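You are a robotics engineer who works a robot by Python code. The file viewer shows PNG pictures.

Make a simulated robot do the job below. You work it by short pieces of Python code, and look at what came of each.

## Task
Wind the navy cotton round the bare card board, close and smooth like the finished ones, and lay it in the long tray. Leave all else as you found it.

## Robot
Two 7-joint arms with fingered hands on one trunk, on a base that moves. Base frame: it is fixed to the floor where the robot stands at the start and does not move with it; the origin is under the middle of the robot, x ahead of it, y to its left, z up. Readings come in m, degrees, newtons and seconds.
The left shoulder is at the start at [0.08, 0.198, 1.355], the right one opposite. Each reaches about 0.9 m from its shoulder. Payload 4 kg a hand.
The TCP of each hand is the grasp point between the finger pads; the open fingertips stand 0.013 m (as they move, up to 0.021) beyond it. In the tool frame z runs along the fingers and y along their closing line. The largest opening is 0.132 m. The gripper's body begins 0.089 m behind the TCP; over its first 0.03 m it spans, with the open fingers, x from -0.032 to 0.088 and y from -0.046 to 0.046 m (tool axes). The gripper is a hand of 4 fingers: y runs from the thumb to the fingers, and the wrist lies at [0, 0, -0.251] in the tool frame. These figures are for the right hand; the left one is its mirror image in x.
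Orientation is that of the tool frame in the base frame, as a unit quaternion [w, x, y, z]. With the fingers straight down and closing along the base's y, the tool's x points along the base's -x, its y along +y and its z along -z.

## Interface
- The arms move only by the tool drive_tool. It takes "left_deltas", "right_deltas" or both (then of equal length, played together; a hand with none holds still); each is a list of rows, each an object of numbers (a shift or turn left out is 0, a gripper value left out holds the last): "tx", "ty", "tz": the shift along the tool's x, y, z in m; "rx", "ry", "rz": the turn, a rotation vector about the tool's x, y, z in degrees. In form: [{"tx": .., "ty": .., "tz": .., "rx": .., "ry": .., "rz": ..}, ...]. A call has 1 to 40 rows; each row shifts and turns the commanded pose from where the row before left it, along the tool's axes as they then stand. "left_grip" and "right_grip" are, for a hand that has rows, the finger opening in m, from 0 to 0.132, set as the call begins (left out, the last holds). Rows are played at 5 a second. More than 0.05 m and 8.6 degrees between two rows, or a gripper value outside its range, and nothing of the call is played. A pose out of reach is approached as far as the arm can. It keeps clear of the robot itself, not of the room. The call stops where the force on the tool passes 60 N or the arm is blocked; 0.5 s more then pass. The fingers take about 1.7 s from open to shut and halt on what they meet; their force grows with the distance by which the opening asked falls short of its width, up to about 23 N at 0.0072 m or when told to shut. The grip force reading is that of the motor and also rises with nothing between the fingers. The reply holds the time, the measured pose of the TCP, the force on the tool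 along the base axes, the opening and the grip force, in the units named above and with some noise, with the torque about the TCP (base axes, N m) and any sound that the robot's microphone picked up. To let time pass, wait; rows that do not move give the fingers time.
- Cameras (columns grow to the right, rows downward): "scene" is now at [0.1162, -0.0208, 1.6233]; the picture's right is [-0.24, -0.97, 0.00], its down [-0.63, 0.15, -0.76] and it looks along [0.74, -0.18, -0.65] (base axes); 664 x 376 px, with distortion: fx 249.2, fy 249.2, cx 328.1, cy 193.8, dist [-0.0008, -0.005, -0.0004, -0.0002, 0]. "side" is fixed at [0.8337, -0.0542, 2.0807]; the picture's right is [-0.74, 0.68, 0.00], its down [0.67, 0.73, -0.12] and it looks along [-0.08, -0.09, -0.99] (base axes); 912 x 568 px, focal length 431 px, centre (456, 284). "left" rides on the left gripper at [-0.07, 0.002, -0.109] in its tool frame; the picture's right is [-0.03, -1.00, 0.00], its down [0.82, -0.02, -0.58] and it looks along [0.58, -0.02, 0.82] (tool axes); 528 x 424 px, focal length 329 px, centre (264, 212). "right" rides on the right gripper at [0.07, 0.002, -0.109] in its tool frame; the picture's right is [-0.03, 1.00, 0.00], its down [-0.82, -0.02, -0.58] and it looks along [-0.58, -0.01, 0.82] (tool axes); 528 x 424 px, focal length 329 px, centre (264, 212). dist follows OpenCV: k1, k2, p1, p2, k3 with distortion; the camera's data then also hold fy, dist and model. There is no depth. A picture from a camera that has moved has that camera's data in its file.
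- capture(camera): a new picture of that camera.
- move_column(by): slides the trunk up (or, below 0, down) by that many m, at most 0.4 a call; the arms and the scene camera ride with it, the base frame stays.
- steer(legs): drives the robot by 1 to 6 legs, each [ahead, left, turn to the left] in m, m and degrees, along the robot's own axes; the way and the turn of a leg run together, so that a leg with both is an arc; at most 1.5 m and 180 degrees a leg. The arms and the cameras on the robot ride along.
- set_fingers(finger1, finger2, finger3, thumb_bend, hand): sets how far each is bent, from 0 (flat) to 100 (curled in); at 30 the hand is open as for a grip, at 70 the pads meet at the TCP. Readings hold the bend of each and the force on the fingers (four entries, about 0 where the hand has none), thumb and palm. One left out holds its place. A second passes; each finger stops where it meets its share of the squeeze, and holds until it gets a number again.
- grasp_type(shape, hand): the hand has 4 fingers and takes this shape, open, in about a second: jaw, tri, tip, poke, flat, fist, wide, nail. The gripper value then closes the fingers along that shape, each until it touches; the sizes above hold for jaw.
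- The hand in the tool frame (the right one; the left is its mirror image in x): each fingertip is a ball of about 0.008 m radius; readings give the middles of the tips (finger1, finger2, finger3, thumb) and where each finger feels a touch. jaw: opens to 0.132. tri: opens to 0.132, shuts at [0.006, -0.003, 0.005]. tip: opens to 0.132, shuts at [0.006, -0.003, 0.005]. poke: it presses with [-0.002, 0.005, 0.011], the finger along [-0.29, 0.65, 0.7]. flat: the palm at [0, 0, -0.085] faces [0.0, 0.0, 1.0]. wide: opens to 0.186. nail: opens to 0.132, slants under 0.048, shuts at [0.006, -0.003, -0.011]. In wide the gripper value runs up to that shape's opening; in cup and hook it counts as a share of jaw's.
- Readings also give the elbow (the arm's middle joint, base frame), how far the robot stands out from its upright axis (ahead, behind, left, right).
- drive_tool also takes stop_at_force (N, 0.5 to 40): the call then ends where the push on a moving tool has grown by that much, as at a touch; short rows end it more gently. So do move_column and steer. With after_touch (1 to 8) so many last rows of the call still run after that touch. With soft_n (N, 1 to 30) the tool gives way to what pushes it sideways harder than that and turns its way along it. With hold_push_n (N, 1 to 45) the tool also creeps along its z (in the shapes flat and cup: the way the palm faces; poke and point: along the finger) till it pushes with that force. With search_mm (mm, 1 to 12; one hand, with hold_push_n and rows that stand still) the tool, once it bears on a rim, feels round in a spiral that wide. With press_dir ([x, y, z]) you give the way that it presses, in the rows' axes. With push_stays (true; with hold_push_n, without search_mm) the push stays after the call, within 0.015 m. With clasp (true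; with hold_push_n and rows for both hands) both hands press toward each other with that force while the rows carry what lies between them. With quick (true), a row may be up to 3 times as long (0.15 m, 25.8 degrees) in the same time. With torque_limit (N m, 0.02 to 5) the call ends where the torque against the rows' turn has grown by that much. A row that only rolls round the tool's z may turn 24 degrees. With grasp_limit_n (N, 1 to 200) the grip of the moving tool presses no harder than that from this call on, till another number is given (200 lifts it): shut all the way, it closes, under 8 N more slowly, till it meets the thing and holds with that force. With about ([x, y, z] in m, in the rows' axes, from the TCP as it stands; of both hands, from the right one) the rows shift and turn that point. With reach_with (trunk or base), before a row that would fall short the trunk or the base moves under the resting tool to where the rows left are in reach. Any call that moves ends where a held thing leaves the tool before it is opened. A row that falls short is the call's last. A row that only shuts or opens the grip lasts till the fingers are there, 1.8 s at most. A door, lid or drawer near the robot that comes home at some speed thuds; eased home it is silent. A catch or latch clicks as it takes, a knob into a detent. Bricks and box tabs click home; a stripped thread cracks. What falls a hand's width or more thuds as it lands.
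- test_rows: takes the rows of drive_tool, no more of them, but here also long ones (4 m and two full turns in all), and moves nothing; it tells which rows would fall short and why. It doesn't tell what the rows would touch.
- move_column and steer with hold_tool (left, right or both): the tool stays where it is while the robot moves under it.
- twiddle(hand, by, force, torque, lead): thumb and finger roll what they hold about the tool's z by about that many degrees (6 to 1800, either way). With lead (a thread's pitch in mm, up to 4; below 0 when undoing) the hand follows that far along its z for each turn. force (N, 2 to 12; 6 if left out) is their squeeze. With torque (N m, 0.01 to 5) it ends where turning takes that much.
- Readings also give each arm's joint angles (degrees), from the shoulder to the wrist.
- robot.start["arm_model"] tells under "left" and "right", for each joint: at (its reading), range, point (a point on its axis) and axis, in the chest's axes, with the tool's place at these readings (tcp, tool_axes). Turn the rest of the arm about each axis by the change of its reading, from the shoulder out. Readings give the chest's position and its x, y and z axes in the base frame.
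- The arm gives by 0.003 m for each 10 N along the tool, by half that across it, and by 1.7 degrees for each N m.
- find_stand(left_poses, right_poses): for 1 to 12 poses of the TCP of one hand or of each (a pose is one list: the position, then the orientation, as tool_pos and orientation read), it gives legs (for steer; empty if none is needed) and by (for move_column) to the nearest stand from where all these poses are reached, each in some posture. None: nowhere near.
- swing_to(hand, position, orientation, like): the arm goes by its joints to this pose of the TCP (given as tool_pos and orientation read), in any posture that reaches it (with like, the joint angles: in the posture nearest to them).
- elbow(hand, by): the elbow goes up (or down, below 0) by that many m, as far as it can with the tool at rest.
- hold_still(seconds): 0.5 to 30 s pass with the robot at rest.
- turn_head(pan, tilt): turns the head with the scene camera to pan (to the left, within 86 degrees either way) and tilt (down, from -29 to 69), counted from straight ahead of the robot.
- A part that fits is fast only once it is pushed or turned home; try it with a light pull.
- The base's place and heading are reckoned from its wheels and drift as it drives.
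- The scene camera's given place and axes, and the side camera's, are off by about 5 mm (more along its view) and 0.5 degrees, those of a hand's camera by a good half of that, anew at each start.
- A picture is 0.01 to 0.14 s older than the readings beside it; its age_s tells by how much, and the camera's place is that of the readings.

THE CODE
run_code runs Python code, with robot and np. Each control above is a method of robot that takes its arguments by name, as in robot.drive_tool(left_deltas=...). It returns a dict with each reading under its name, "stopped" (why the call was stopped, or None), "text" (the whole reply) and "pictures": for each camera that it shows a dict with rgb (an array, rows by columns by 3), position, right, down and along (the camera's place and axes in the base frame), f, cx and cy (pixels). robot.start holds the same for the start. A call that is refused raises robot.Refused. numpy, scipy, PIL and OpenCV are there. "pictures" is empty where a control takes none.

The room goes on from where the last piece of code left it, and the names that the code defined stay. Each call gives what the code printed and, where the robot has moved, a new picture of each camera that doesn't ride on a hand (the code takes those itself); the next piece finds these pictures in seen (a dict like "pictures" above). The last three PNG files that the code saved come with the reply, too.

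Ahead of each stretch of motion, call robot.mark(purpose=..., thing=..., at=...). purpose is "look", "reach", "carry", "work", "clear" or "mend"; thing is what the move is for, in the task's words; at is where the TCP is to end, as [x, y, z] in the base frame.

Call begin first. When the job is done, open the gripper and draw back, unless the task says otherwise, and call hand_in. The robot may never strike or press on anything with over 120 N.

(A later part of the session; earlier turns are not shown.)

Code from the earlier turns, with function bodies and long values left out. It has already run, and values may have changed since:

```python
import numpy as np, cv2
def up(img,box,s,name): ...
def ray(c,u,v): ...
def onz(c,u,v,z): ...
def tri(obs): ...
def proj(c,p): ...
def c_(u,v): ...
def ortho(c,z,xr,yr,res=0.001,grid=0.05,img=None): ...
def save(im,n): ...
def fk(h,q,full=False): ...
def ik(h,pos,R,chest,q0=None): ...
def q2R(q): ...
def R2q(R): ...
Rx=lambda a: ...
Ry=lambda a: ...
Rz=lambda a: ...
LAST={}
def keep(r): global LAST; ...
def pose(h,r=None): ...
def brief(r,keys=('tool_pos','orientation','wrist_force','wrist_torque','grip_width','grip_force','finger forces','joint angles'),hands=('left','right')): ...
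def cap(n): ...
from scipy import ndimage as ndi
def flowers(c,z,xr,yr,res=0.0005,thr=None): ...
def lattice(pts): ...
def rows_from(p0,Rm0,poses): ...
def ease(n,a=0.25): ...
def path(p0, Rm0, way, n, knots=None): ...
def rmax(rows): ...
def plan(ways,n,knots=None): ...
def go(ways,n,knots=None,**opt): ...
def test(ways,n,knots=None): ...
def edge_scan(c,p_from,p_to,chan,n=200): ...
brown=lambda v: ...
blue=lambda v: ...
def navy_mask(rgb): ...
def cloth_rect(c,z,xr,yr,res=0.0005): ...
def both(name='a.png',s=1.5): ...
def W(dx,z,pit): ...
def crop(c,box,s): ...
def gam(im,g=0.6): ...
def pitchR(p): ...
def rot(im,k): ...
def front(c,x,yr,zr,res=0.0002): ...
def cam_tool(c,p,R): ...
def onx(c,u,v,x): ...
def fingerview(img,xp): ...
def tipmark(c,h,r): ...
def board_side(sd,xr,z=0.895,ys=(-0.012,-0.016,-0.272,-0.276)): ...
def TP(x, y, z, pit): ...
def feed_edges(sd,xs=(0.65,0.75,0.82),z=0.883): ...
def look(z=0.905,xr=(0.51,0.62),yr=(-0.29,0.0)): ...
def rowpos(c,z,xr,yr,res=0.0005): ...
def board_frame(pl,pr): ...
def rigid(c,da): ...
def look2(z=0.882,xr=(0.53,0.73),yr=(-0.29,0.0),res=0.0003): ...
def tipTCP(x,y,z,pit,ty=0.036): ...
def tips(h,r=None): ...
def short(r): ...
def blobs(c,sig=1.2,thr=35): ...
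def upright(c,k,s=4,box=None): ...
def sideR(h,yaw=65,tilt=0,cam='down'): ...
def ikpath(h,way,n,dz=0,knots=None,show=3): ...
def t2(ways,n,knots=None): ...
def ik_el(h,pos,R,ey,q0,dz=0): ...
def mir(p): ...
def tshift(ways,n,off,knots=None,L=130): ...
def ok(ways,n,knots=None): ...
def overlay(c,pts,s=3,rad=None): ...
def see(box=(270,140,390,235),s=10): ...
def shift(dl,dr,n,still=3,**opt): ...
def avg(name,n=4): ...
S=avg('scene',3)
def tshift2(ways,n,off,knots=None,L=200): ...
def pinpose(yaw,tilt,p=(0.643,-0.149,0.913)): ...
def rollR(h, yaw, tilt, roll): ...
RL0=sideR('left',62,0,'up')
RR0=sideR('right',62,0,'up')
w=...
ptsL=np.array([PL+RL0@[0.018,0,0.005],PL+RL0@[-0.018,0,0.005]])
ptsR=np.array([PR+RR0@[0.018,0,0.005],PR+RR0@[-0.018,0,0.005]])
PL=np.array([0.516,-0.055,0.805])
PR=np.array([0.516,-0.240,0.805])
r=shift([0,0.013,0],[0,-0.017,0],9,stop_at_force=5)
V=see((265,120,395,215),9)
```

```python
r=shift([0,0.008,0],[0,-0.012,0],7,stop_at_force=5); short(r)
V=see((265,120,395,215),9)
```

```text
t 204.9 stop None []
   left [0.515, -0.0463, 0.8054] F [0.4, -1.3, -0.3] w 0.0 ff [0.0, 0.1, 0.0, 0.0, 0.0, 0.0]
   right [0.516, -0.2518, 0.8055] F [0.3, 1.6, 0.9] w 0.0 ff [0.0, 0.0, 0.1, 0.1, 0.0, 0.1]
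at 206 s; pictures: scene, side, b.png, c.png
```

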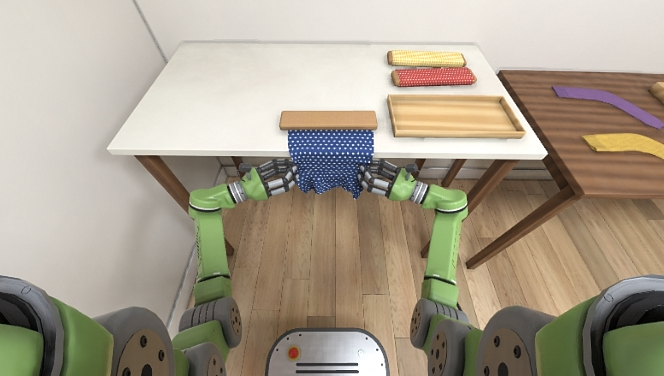

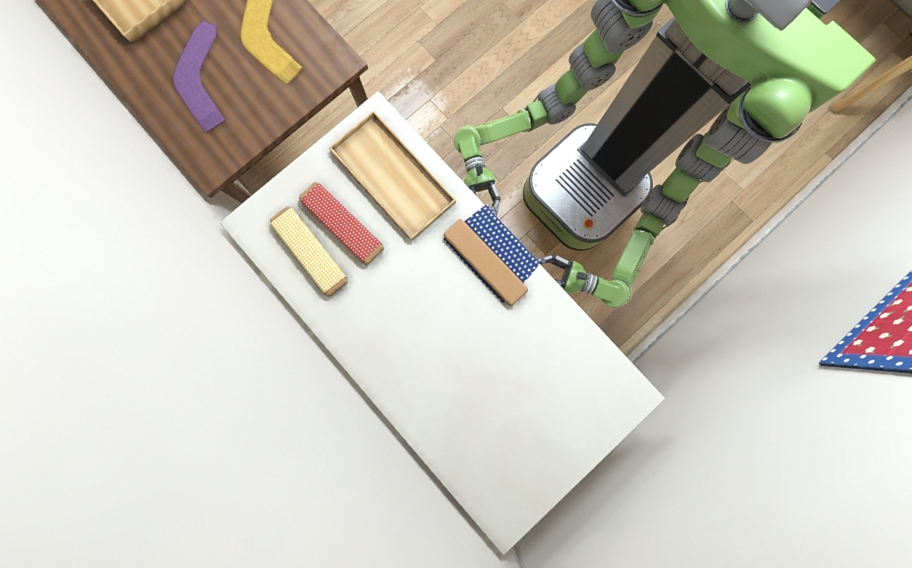

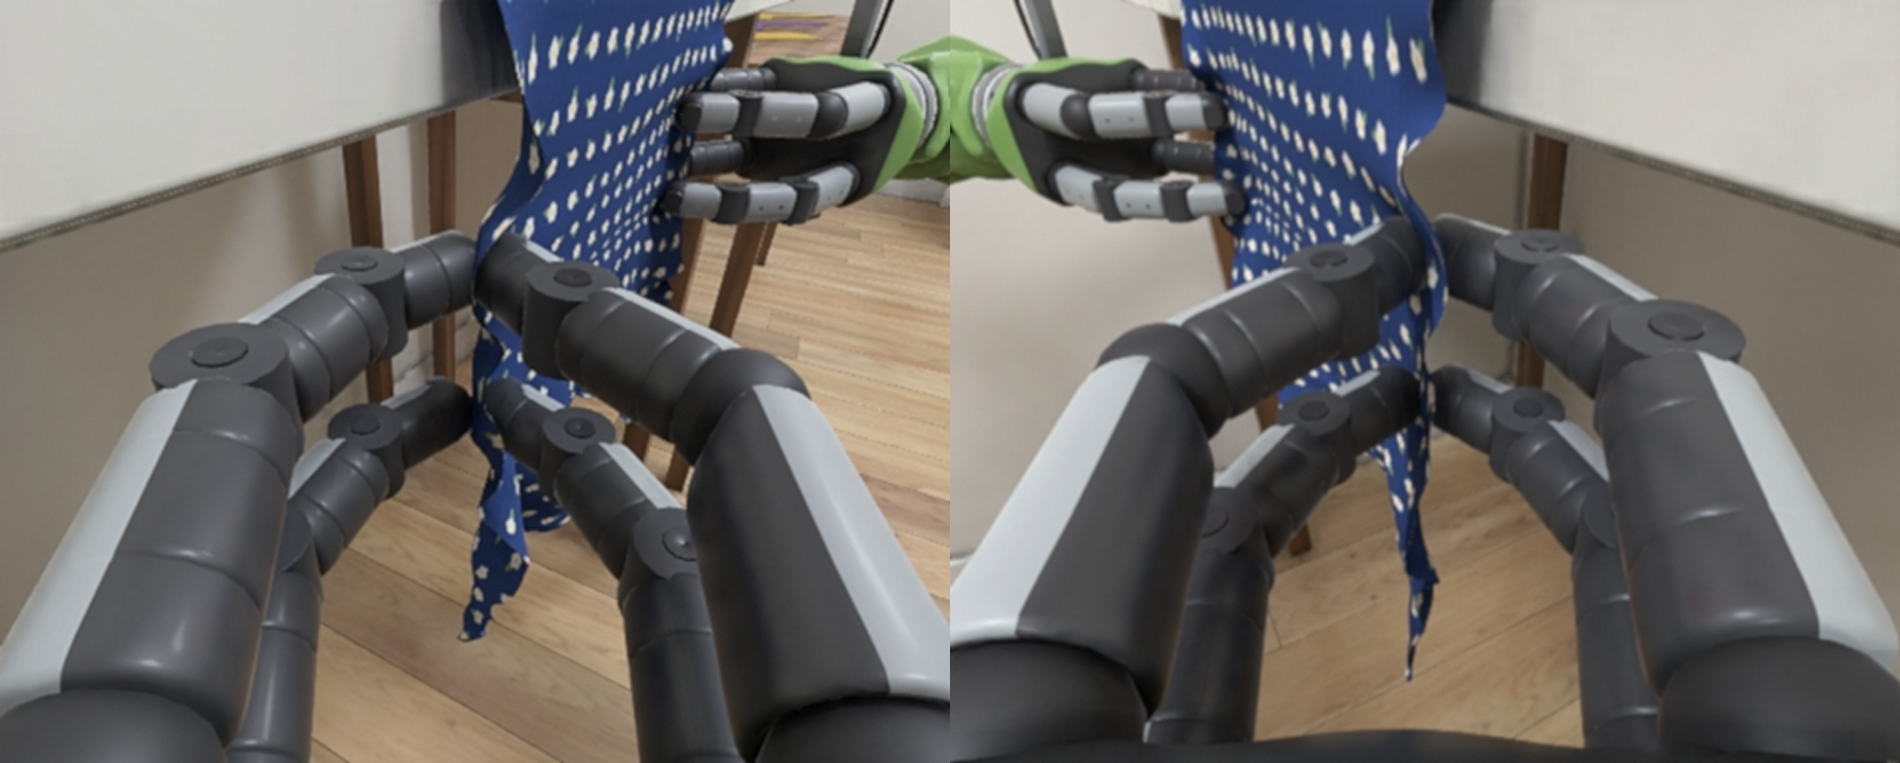

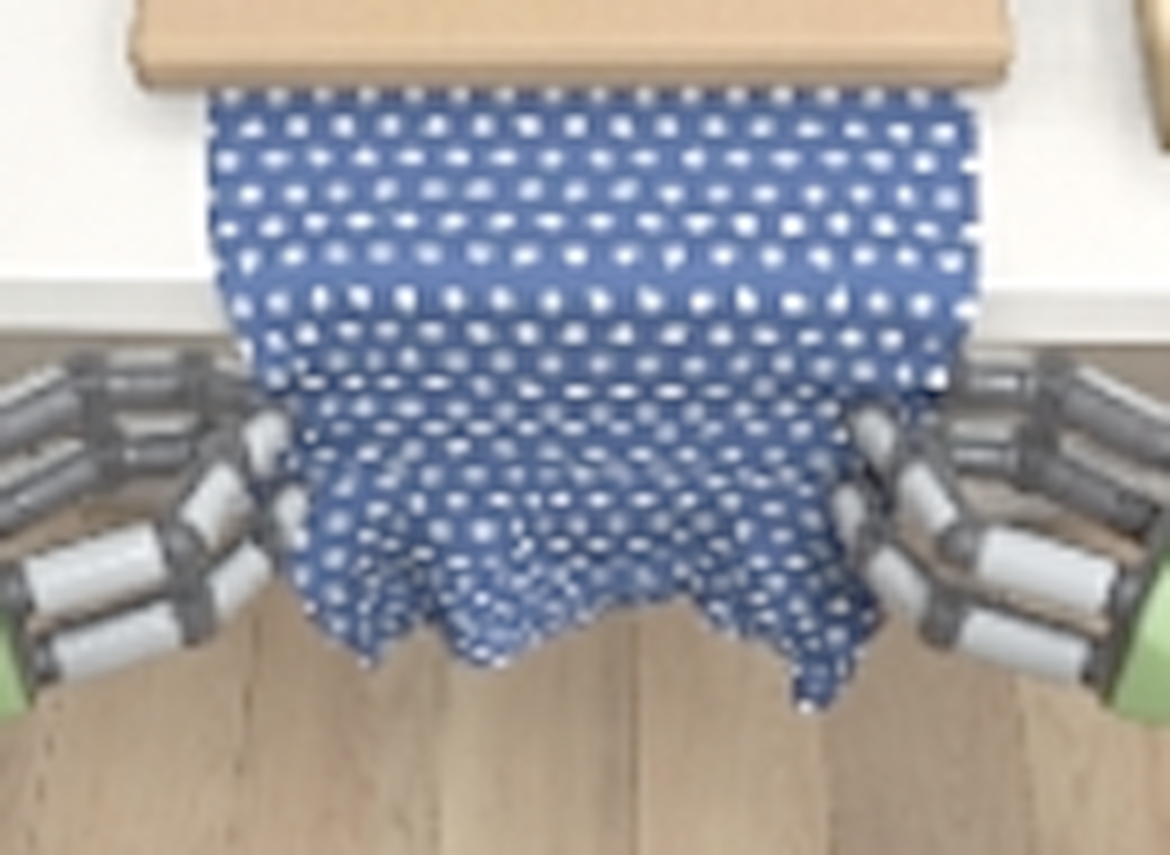

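```python
r=shift([0,0.006,0],[0,-0.007,0],6,stop_at_force=4); short(r)
V=see((265,120,395,215),9)
```

```text
t 212.2 stop None []
   left [0.5144, -0.0416, 0.8042] F [-0.3, -3.4, 0.7] w 0.0 ff [0.1, 0.0, 0.0, 0.1, 0.1, 0.0]
   right [0.5147, -0.2589, 0.8057] F [0.3, 2.8, 0.1] w 0.0 ff [0.0, 0.0, 0.0, 0.0, 0.1, 0.1]
at 214 s; pictures: scene, side, b.png, c.png
```

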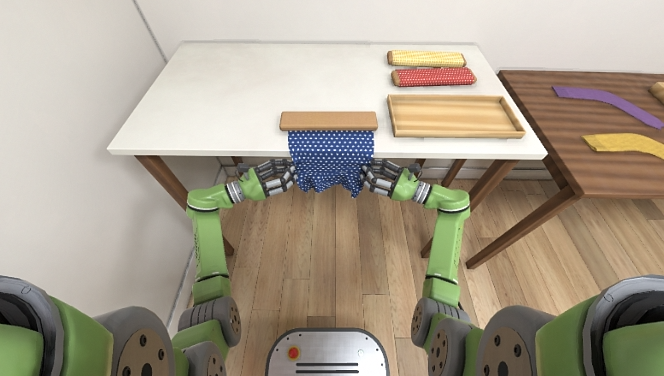

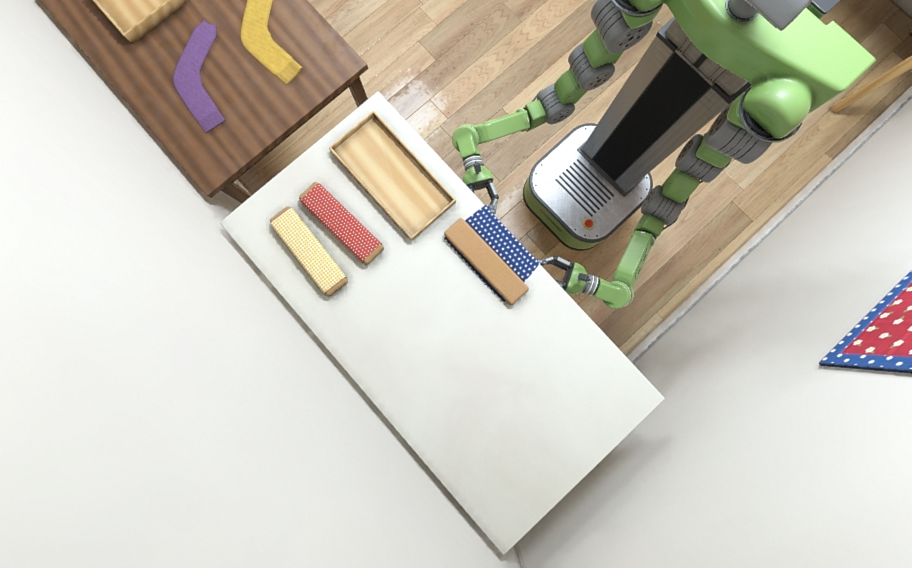

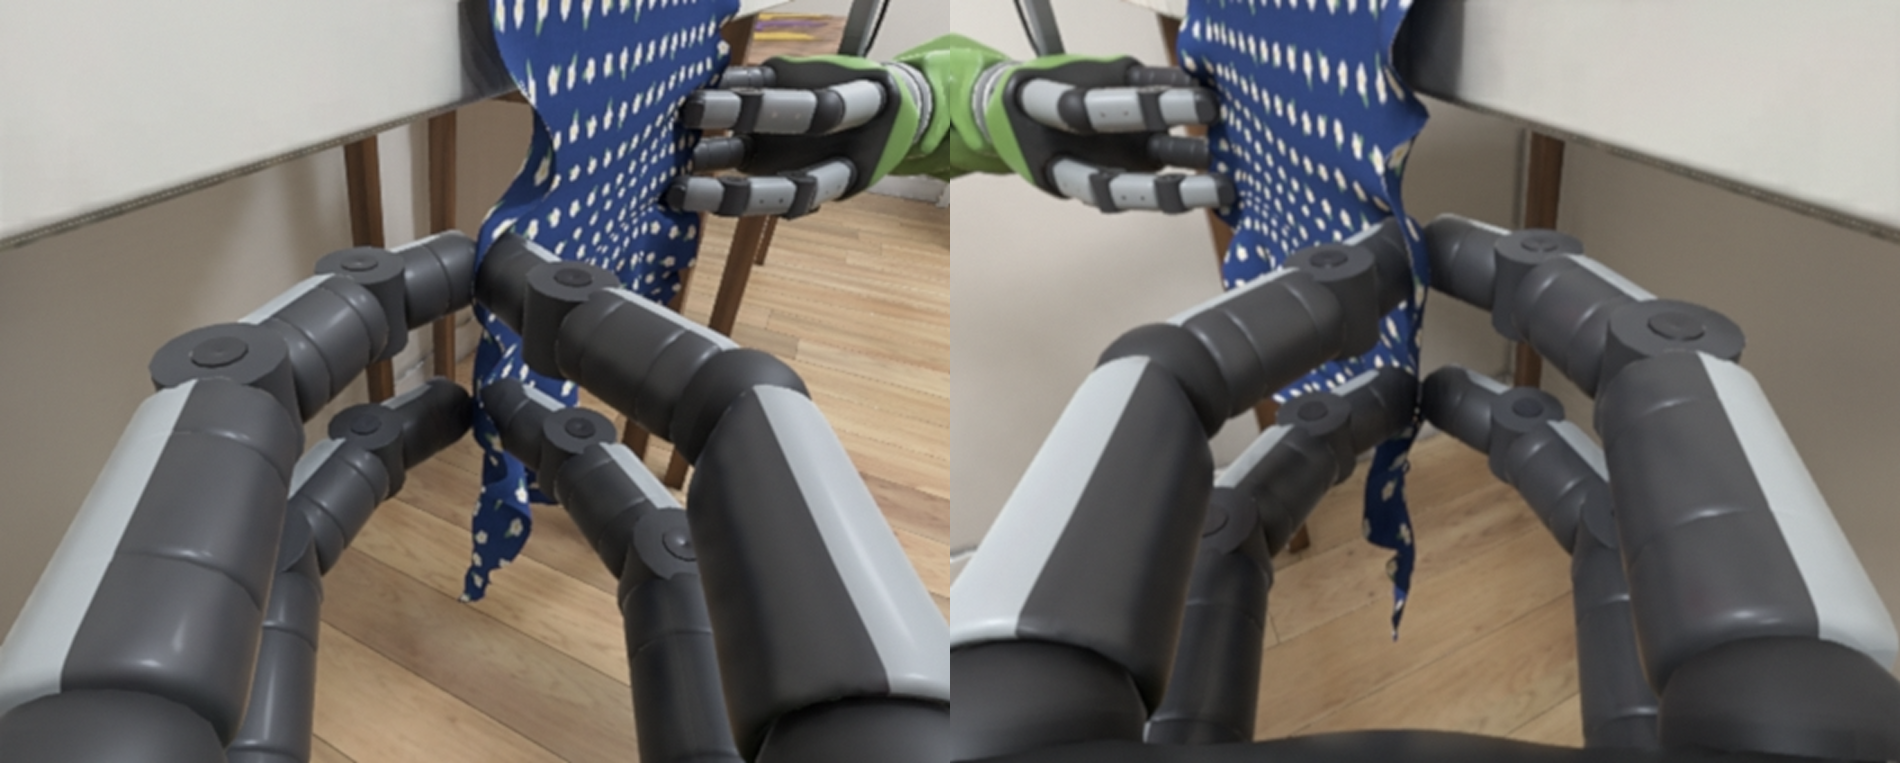

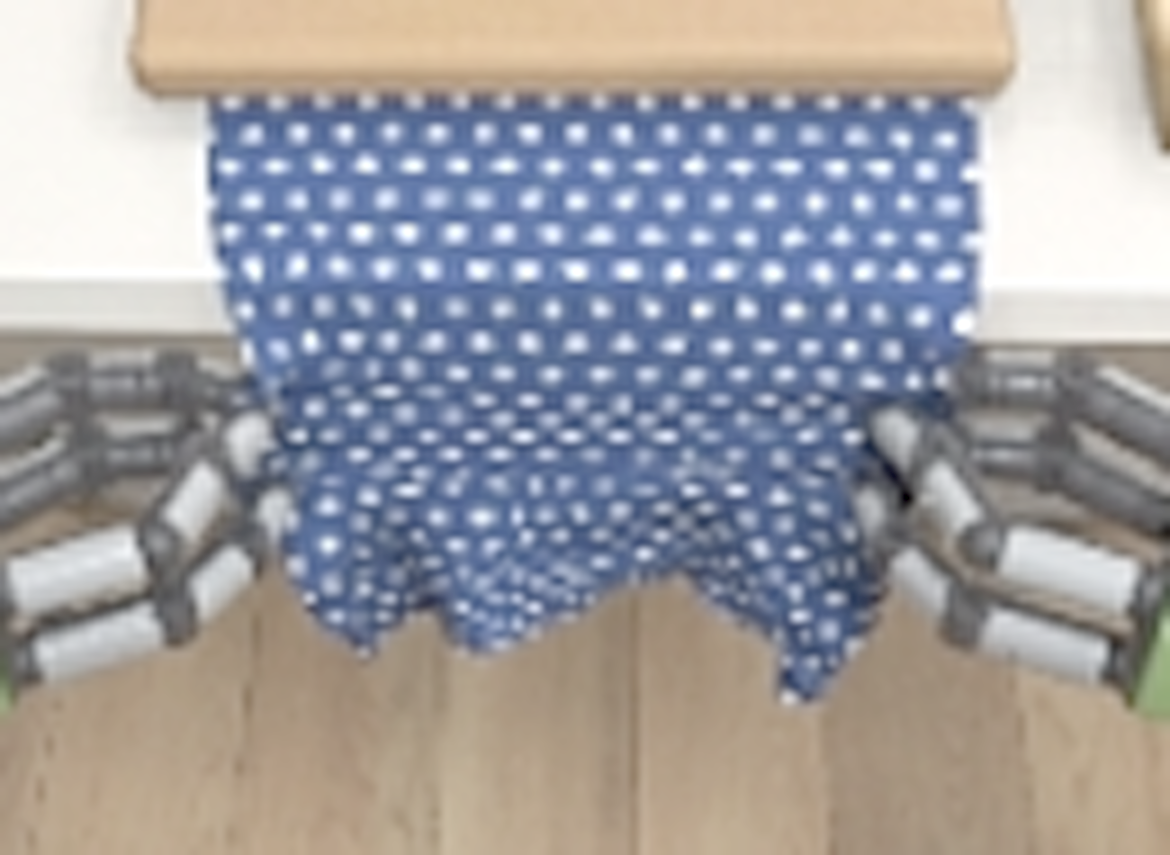

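```python
robot.mark(purpose='mend',thing='navy cotton',at=[0.515,-0.048,0.803])
r=shift([0,-0.007,-0.003],[0,0.007,-0.003],3,still=0); short(r)
r=keep(robot.drive_tool(left_deltas=[{}]*2,right_deltas=[{}]*2,left_grip=0.045,right_grip=0.045)); short(r)
V=see((265,120,395,215),9)
S2=avg('scene',3)
save(np.hstack([front(S,0.518,(-0.29,-0.01),(0.64,0.92),0.0003),front(S2,0.518,(-0.29,-0.01),(0.64,0.92),0.0003)]),'a.png')
print(board_side(V['d'],0.60))
```

```text
t 214.8 stop None []
   left [0.5149, -0.0461, 0.8017] F [-0.1, -1.5, -0.1] w 0.0 ff [0.0, 0.0, 0.0, 0.1, 0.1, 0.0]
   right [0.515, -0.2532, 0.8019] F [-0.2, 0.0, -0.5] w 0.0 ff [0.0, 0.0, 0.0, 0.0, 0.0, 0.0]
t 216.0 stop None []
   left [0.5149, -0.046, 0.8017] F [-0.5, -0.9, -0.1] w 0.0456 ff [0.1, 0.0, 0.1, 0.0, 0.0, 0.0]
   right [0.5148, -0.2534, 0.8018] F [0.4, 0.3, 0.7] w 0.0468 ff [0.1, 0.0, 0.0, 0.1, 0.0, 0.0]
[(-0.012, 0.6021, 0.6681), (-0.016, 0.6001, 0.6704), (-0.272, 0.599, 0.6722), (-0.276, 0.6003, 0.6714)]
at 217 s; pictures: scene, side, b.png, c.png, a.png
```

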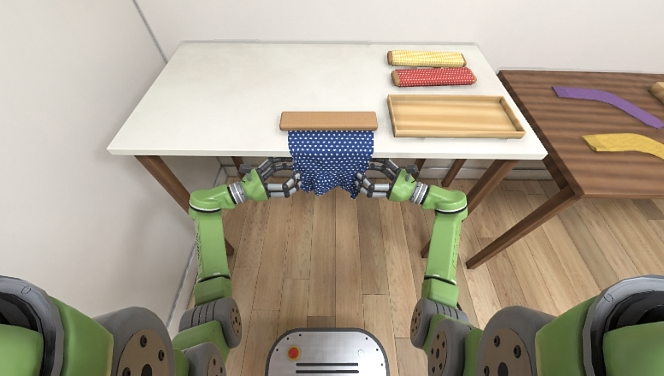

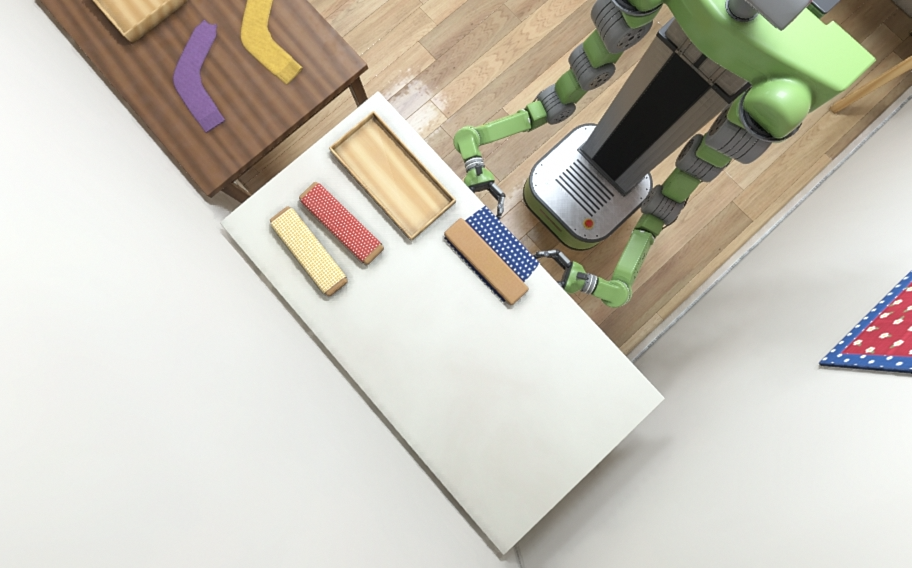

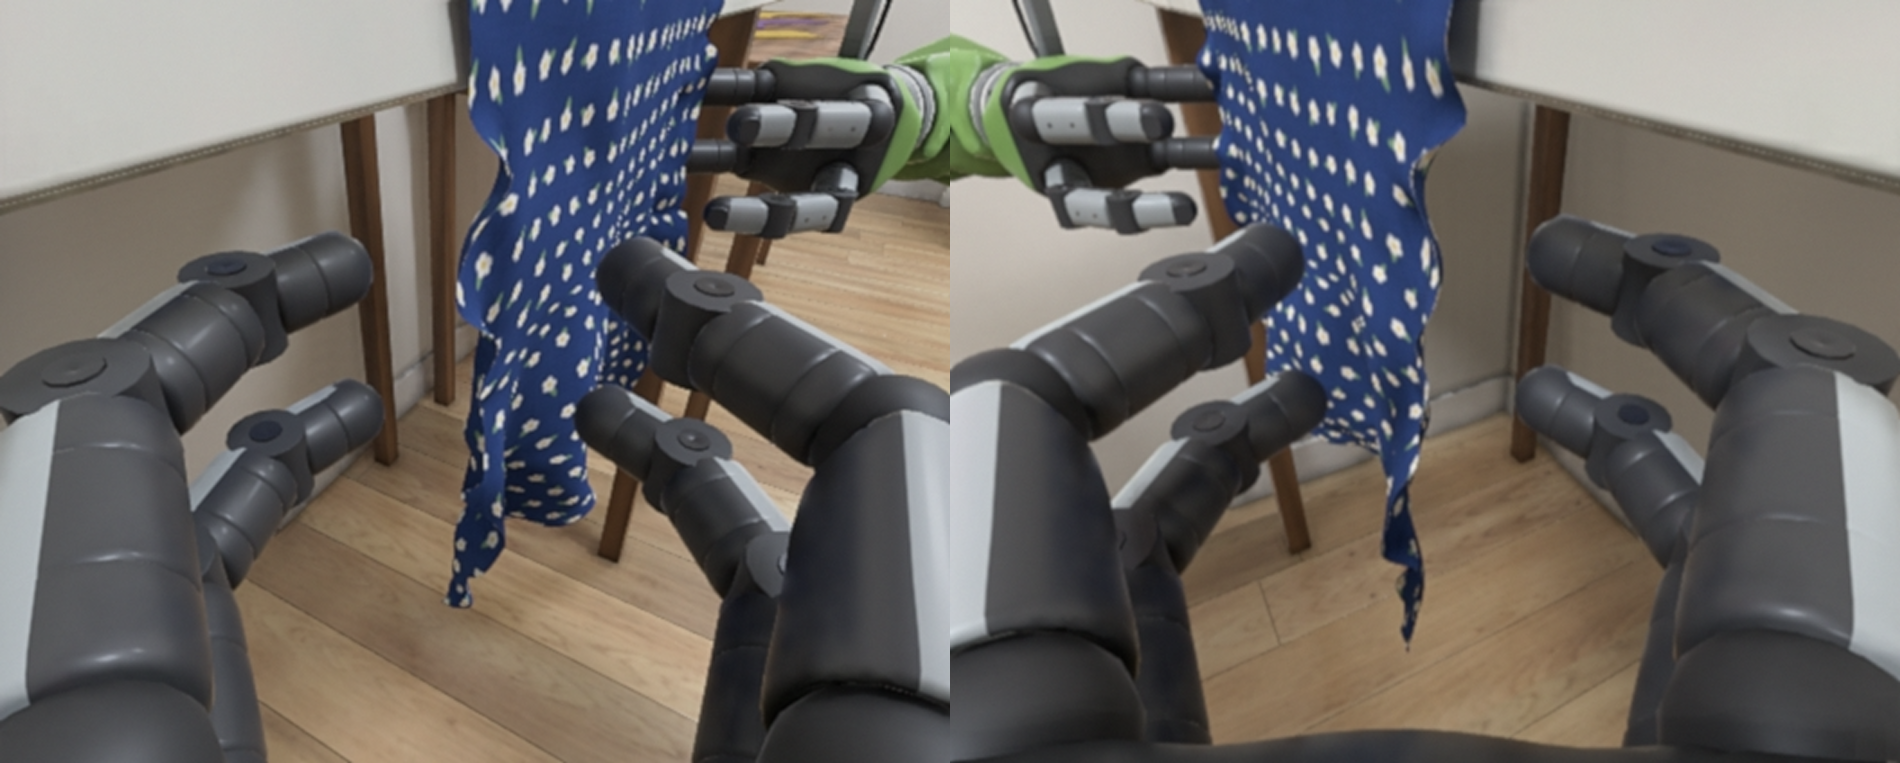

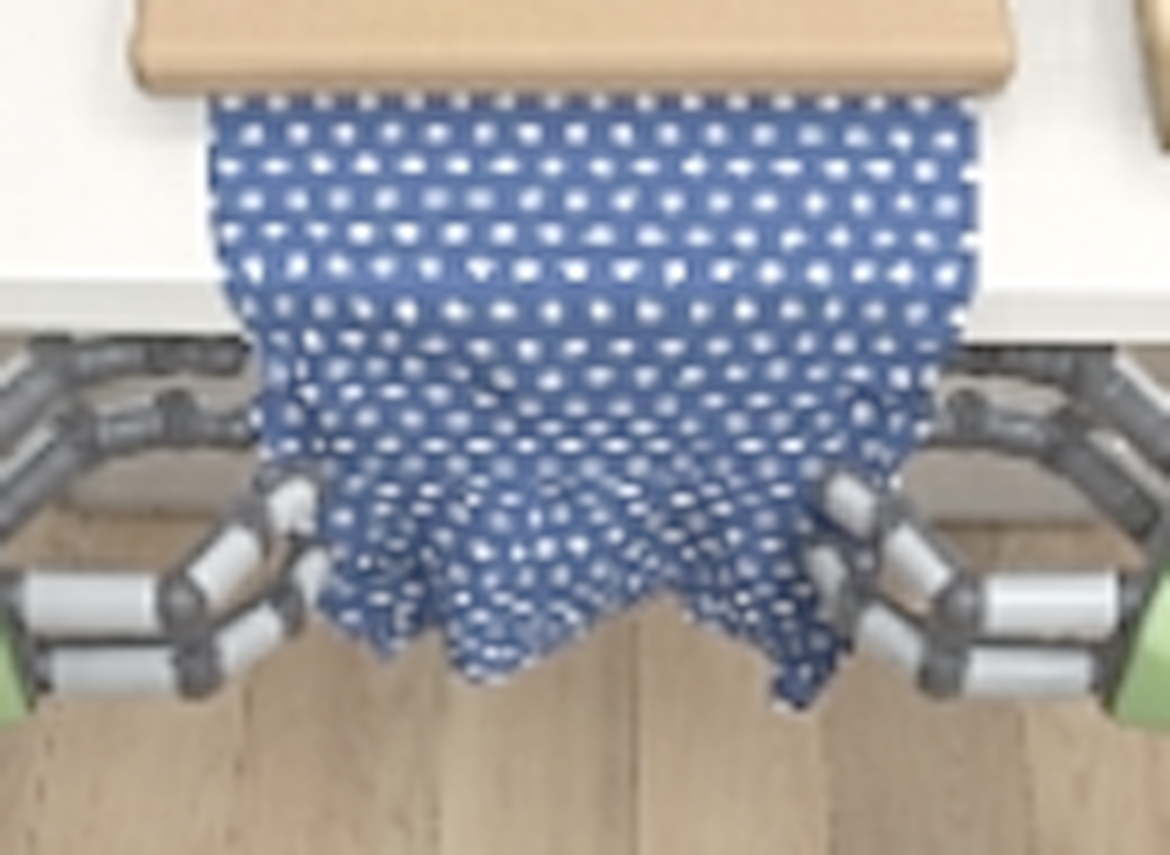

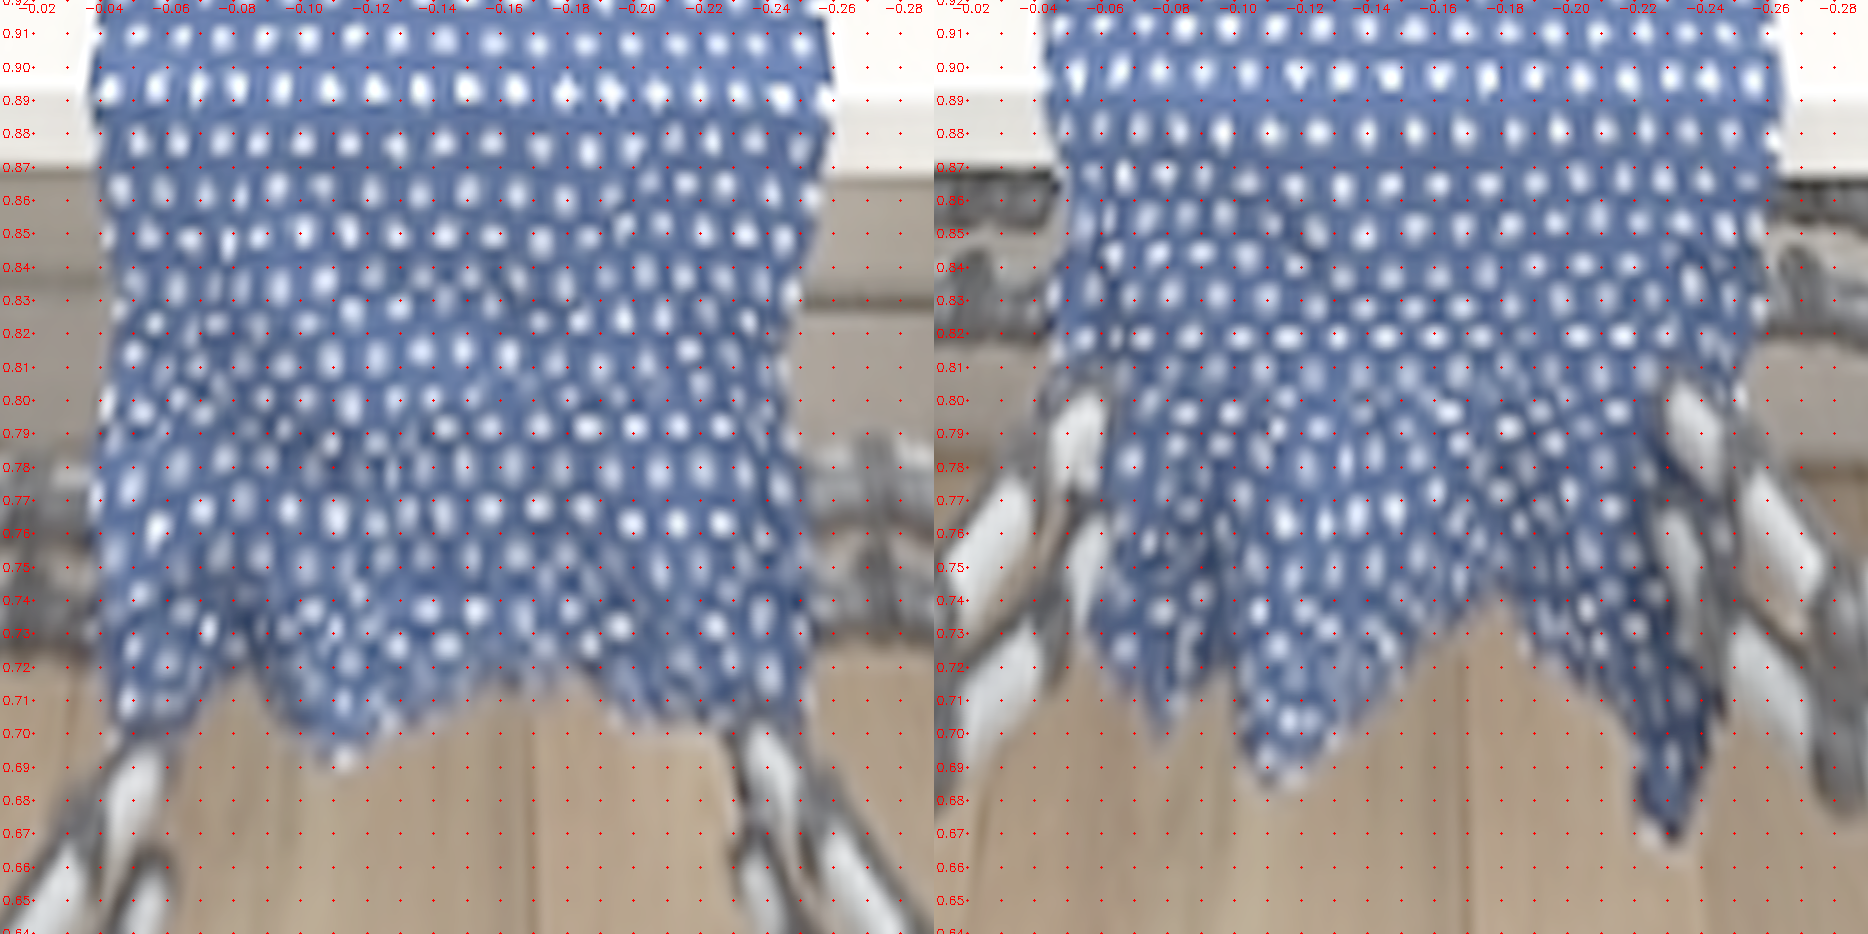

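```python
import time
short(LAST)
RB=pitchR(-130)
pin=pinpose(0,-25,(0.632,-0.152,0.925))
wl=[(np.array([0.495,-0.01,0.795]),rollR('left',50,5,90)),(np.array([0.47,-0.03,0.80]),rollR('left',12,15,90)),(np.array([0.47,-0.09,0.86]),rollR('left',-5,15,90)),(np.array([0.49,-0.14,0.96]),rollR('left',0,-5,90)),(np.array([0.59,-0.152,0.975]),pin[1]),pin]
wr=[(np.array([0.495,-0.29,0.79]),rollR('right',52,8,90)),(np.array([0.46,-0.27,0.775]),rollR('right',25,30,70)),(np.array([0.45,-0.21,0.77]),RB)]
print(ok({'left':wl},30),ok({'right':wr},30),ok({'left':wl,'right':wr},30))
print([rmax(v) for v in plan({'left':wl,'right':wr},30).values()])
ikpath('right',wr,30,0,show=4)
```

```text
t 216.0 stop None []
   left [0.5149, -0.046, 0.8017] F [-0.5, -0.9, -0.1] w 0.0456 ff [0.1, 0.0, 0.1, 0.0, 0.0, 0.0]
   right [0.5148, -0.2534, 0.8018] F [0.4, 0.3, 0.7] w 0.0468 ff [0.1, 0.0, 0.0, 0.1, 0.0, 0.0]
True True True
[(np.float64(0.03234867375070111), np.float64(5.130938841770486)), (np.float64(0.010090398206829604), np.float64(4.56223989045035))]
right start [  19.    7.    4.   86. -120.   97.  158.] 0.0
   0 [ 0.513 -0.257  0.801] [  19.    7.    4.   86. -120.   97.  158.] 0.0 0.0
   4 [ 0.499 -0.287  0.792] [  23.    2.    2.   88. -112.   92.  153.] 0.0 0.0
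   8 [ 0.477 -0.285  0.782] [ 20.  -5.  -2.  89. -89.  79. 147.] 0.0 0.0
   12 [ 0.461 -0.272  0.776] [  7.  -9.  -5.  86. -55.  67. 129.] 0.0 0.0
   16 [ 0.456 -0.258  0.773] [ -4.  -7.  -7.  81. -36.  71. 125.] 0.0 0.0
   20 [ 0.452 -0.241  0.771] [-14.  -3.  -9.  76. -21.  77. 125.] 0.0 0.0
   24 [ 0.45  -0.222  0.77 ] [-24.  -0.  -9.  72.  -8.  83. 126.] 0.0 0.0
   28 [ 0.45  -0.211  0.77 ] [-29.   2.  -9.  70.  -2.  86. 128.] 0.0 0.0
   29 [ 0.45 -0.21  0.77] [-30.   2.  -9.  70.  -2.  87. 128.] 0.0 0.0
at 217 s; pictures: scene, side
```

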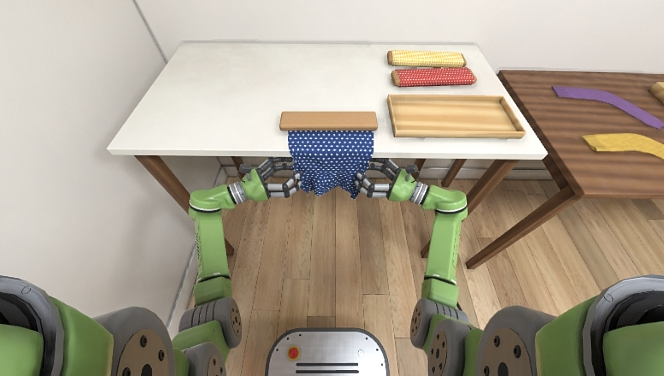

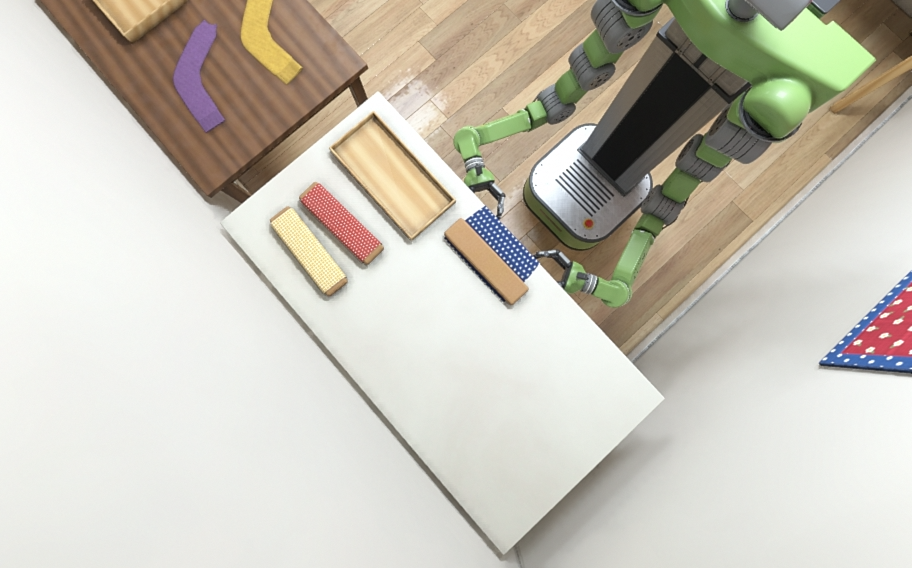

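```python
robot.mark(purpose='mend',thing='navy cotton',at=[float(a) for a in pin[0]])
r=go({'left':wl,'right':wr},28); short(r)
if np.linalg.norm(pose('left')[0]-pin[0])<0.01:
    robot.mark(purpose='mend',thing='navy cotton',at=[0.45,-0.21,0.64])
    r=keep(robot.move_column(by=-0.14,hold_tool='left')); short(r); print(r['chest position']); brief(r,('joint angles','elbow'))
V=see((255,90,405,200),8)
```

```text
t 222.9 stop None []
   left [0.6355, -0.1535, 0.9424] F [0.2, -0.2, 0.3] w 0.0455 ff [0.1, 0.0, 0.1, 0.1, 0.0, 0.0]
   right [0.4491, -0.2105, 0.7701] F [0.5, -0.4, 0.1] w 0.0466 ff [0.0, 0.0, 0.0, 0.0, 0.0, 0.1]
t 225.5 stop None []
   left [0.6361, -0.1538, 0.9443] F [0.0, -0.1, 0.9] w 0.0455 ff [0.0, 0.0, 0.0, 0.0, 0.0, 0.0]
   right [0.4502, -0.2114, 0.6306] F [0.4, 0.8, 0.4] w 0.0466 ff [0.1, 0.0, 0.0, 0.0, 0.1, 0.1]
[-0.0595, -0.1497, 0.981]
t 225.5 stopped None base [-0.0593, -0.1473, 0.3] chest [-0.0595, -0.1497, 0.981] out [0.723, 0.275, 0.289, 0.291]
  left {'joint angles': [-27.9, 13.1, 75.0, 50.0, 126.8, 92.3, -99.0], 'elbow': [0.2034, -0.05, 0.8483]}
  right {'joint angles': [-29.2, 0.9, -7.9, 69.5, -2.3, 86.6, 128.2], 'elbow': [0.0342, -0.3385, 0.6456]}
at 226 s; pictures: scene, side, b.png, c.png
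```

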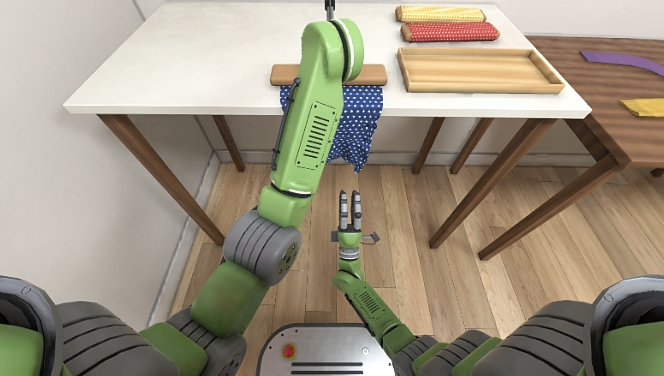

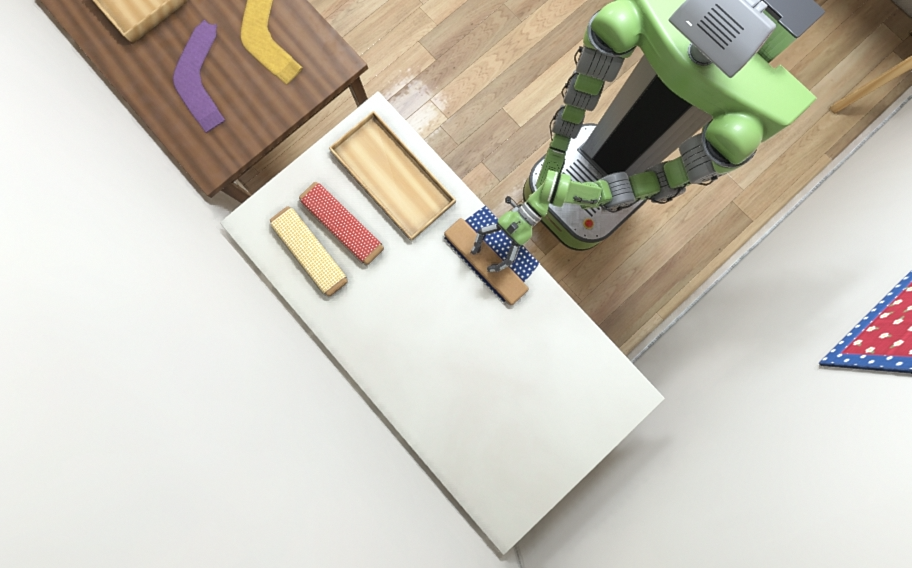

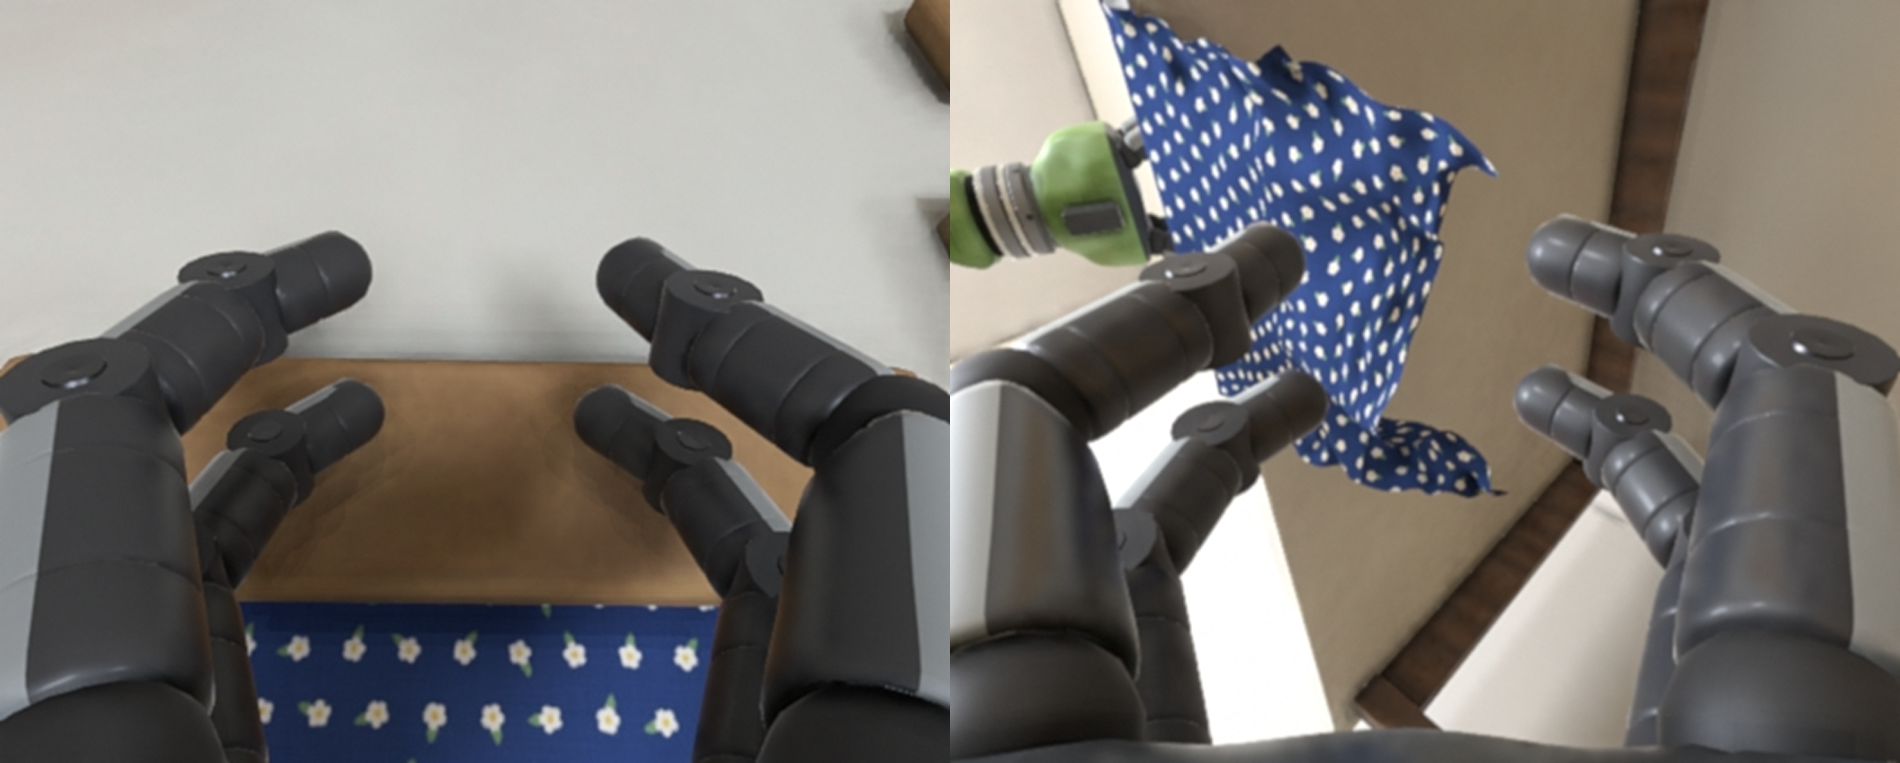

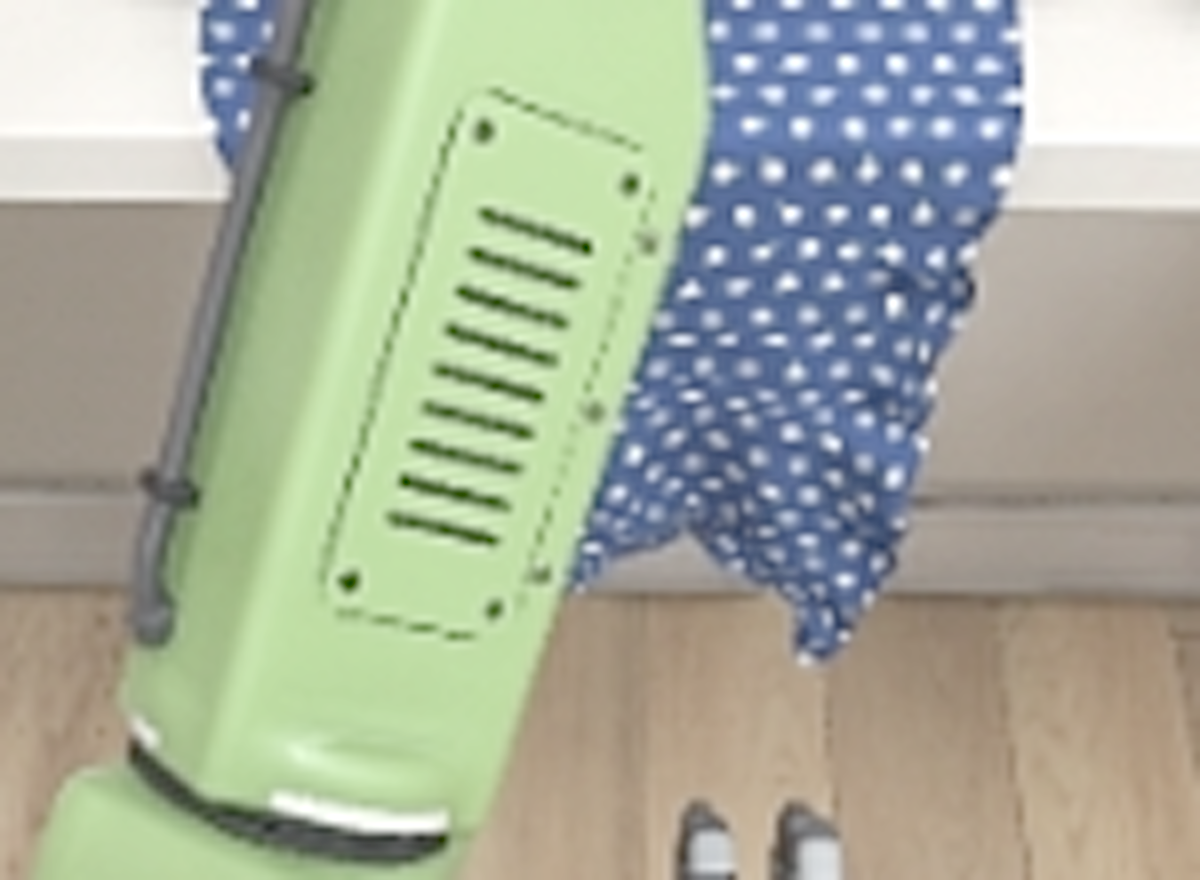

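```python
def bluemask(c,s=4):
    im=cv2.resize(c['rgb'],None,fx=s,fy=s,interpolation=cv2.INTER_CUBIC).astype(float)
    m=ndi.gaussian_filter(im[...,2]-im[...,0],2)>14
    m=ndi.binary_fill_holes(ndi.binary_closing(m,iterations=3*s//2));lab,n=ndi.label(m)
    if n: m=lab==(1+np.argmax(ndi.sum(m,lab,range(1,n+1))))
    return m
print(np.round(tips('right'),3),proj(V['s'],tips('right')))
save(overlay(V['s'],tips('right'),14,0.008)[175*14:215*14,325*14:375*14],'c.png')
im=gam(cv2.resize(V['r']['rgb'],None,fx=4,fy=4,interpolation=cv2.INTER_CUBIC),0.65)[:1200,280:1400].copy()
for u in range(100,350,20): cv2.putText(im,str(u),(u*4-280-12,12),0,0.45,(255,0,0),1)
for v in range(20,300,20): cv2.putText(im,str(v),(2,v*4+4),0,0.45,(255,0,0),1)
for u in range(100,350,20):
    for v in range(20,300,20): cv2.circle(im,(u*4-280+2,v*4+2),2,(255,0,0),-1)
save(im,'a.png')
```

```text
[[ 0.474 -0.229  0.609]
 [ 0.473 -0.193  0.611]
 [ 0.435 -0.193  0.657]
 [ 0.434 -0.23   0.658]] [[355.4984 195.2804]
 [343.6483 195.2462]
 [344.9686 196.9737]
 [358.1738 197.1423]]
at 226 s; pictures: c.png, a.png
```

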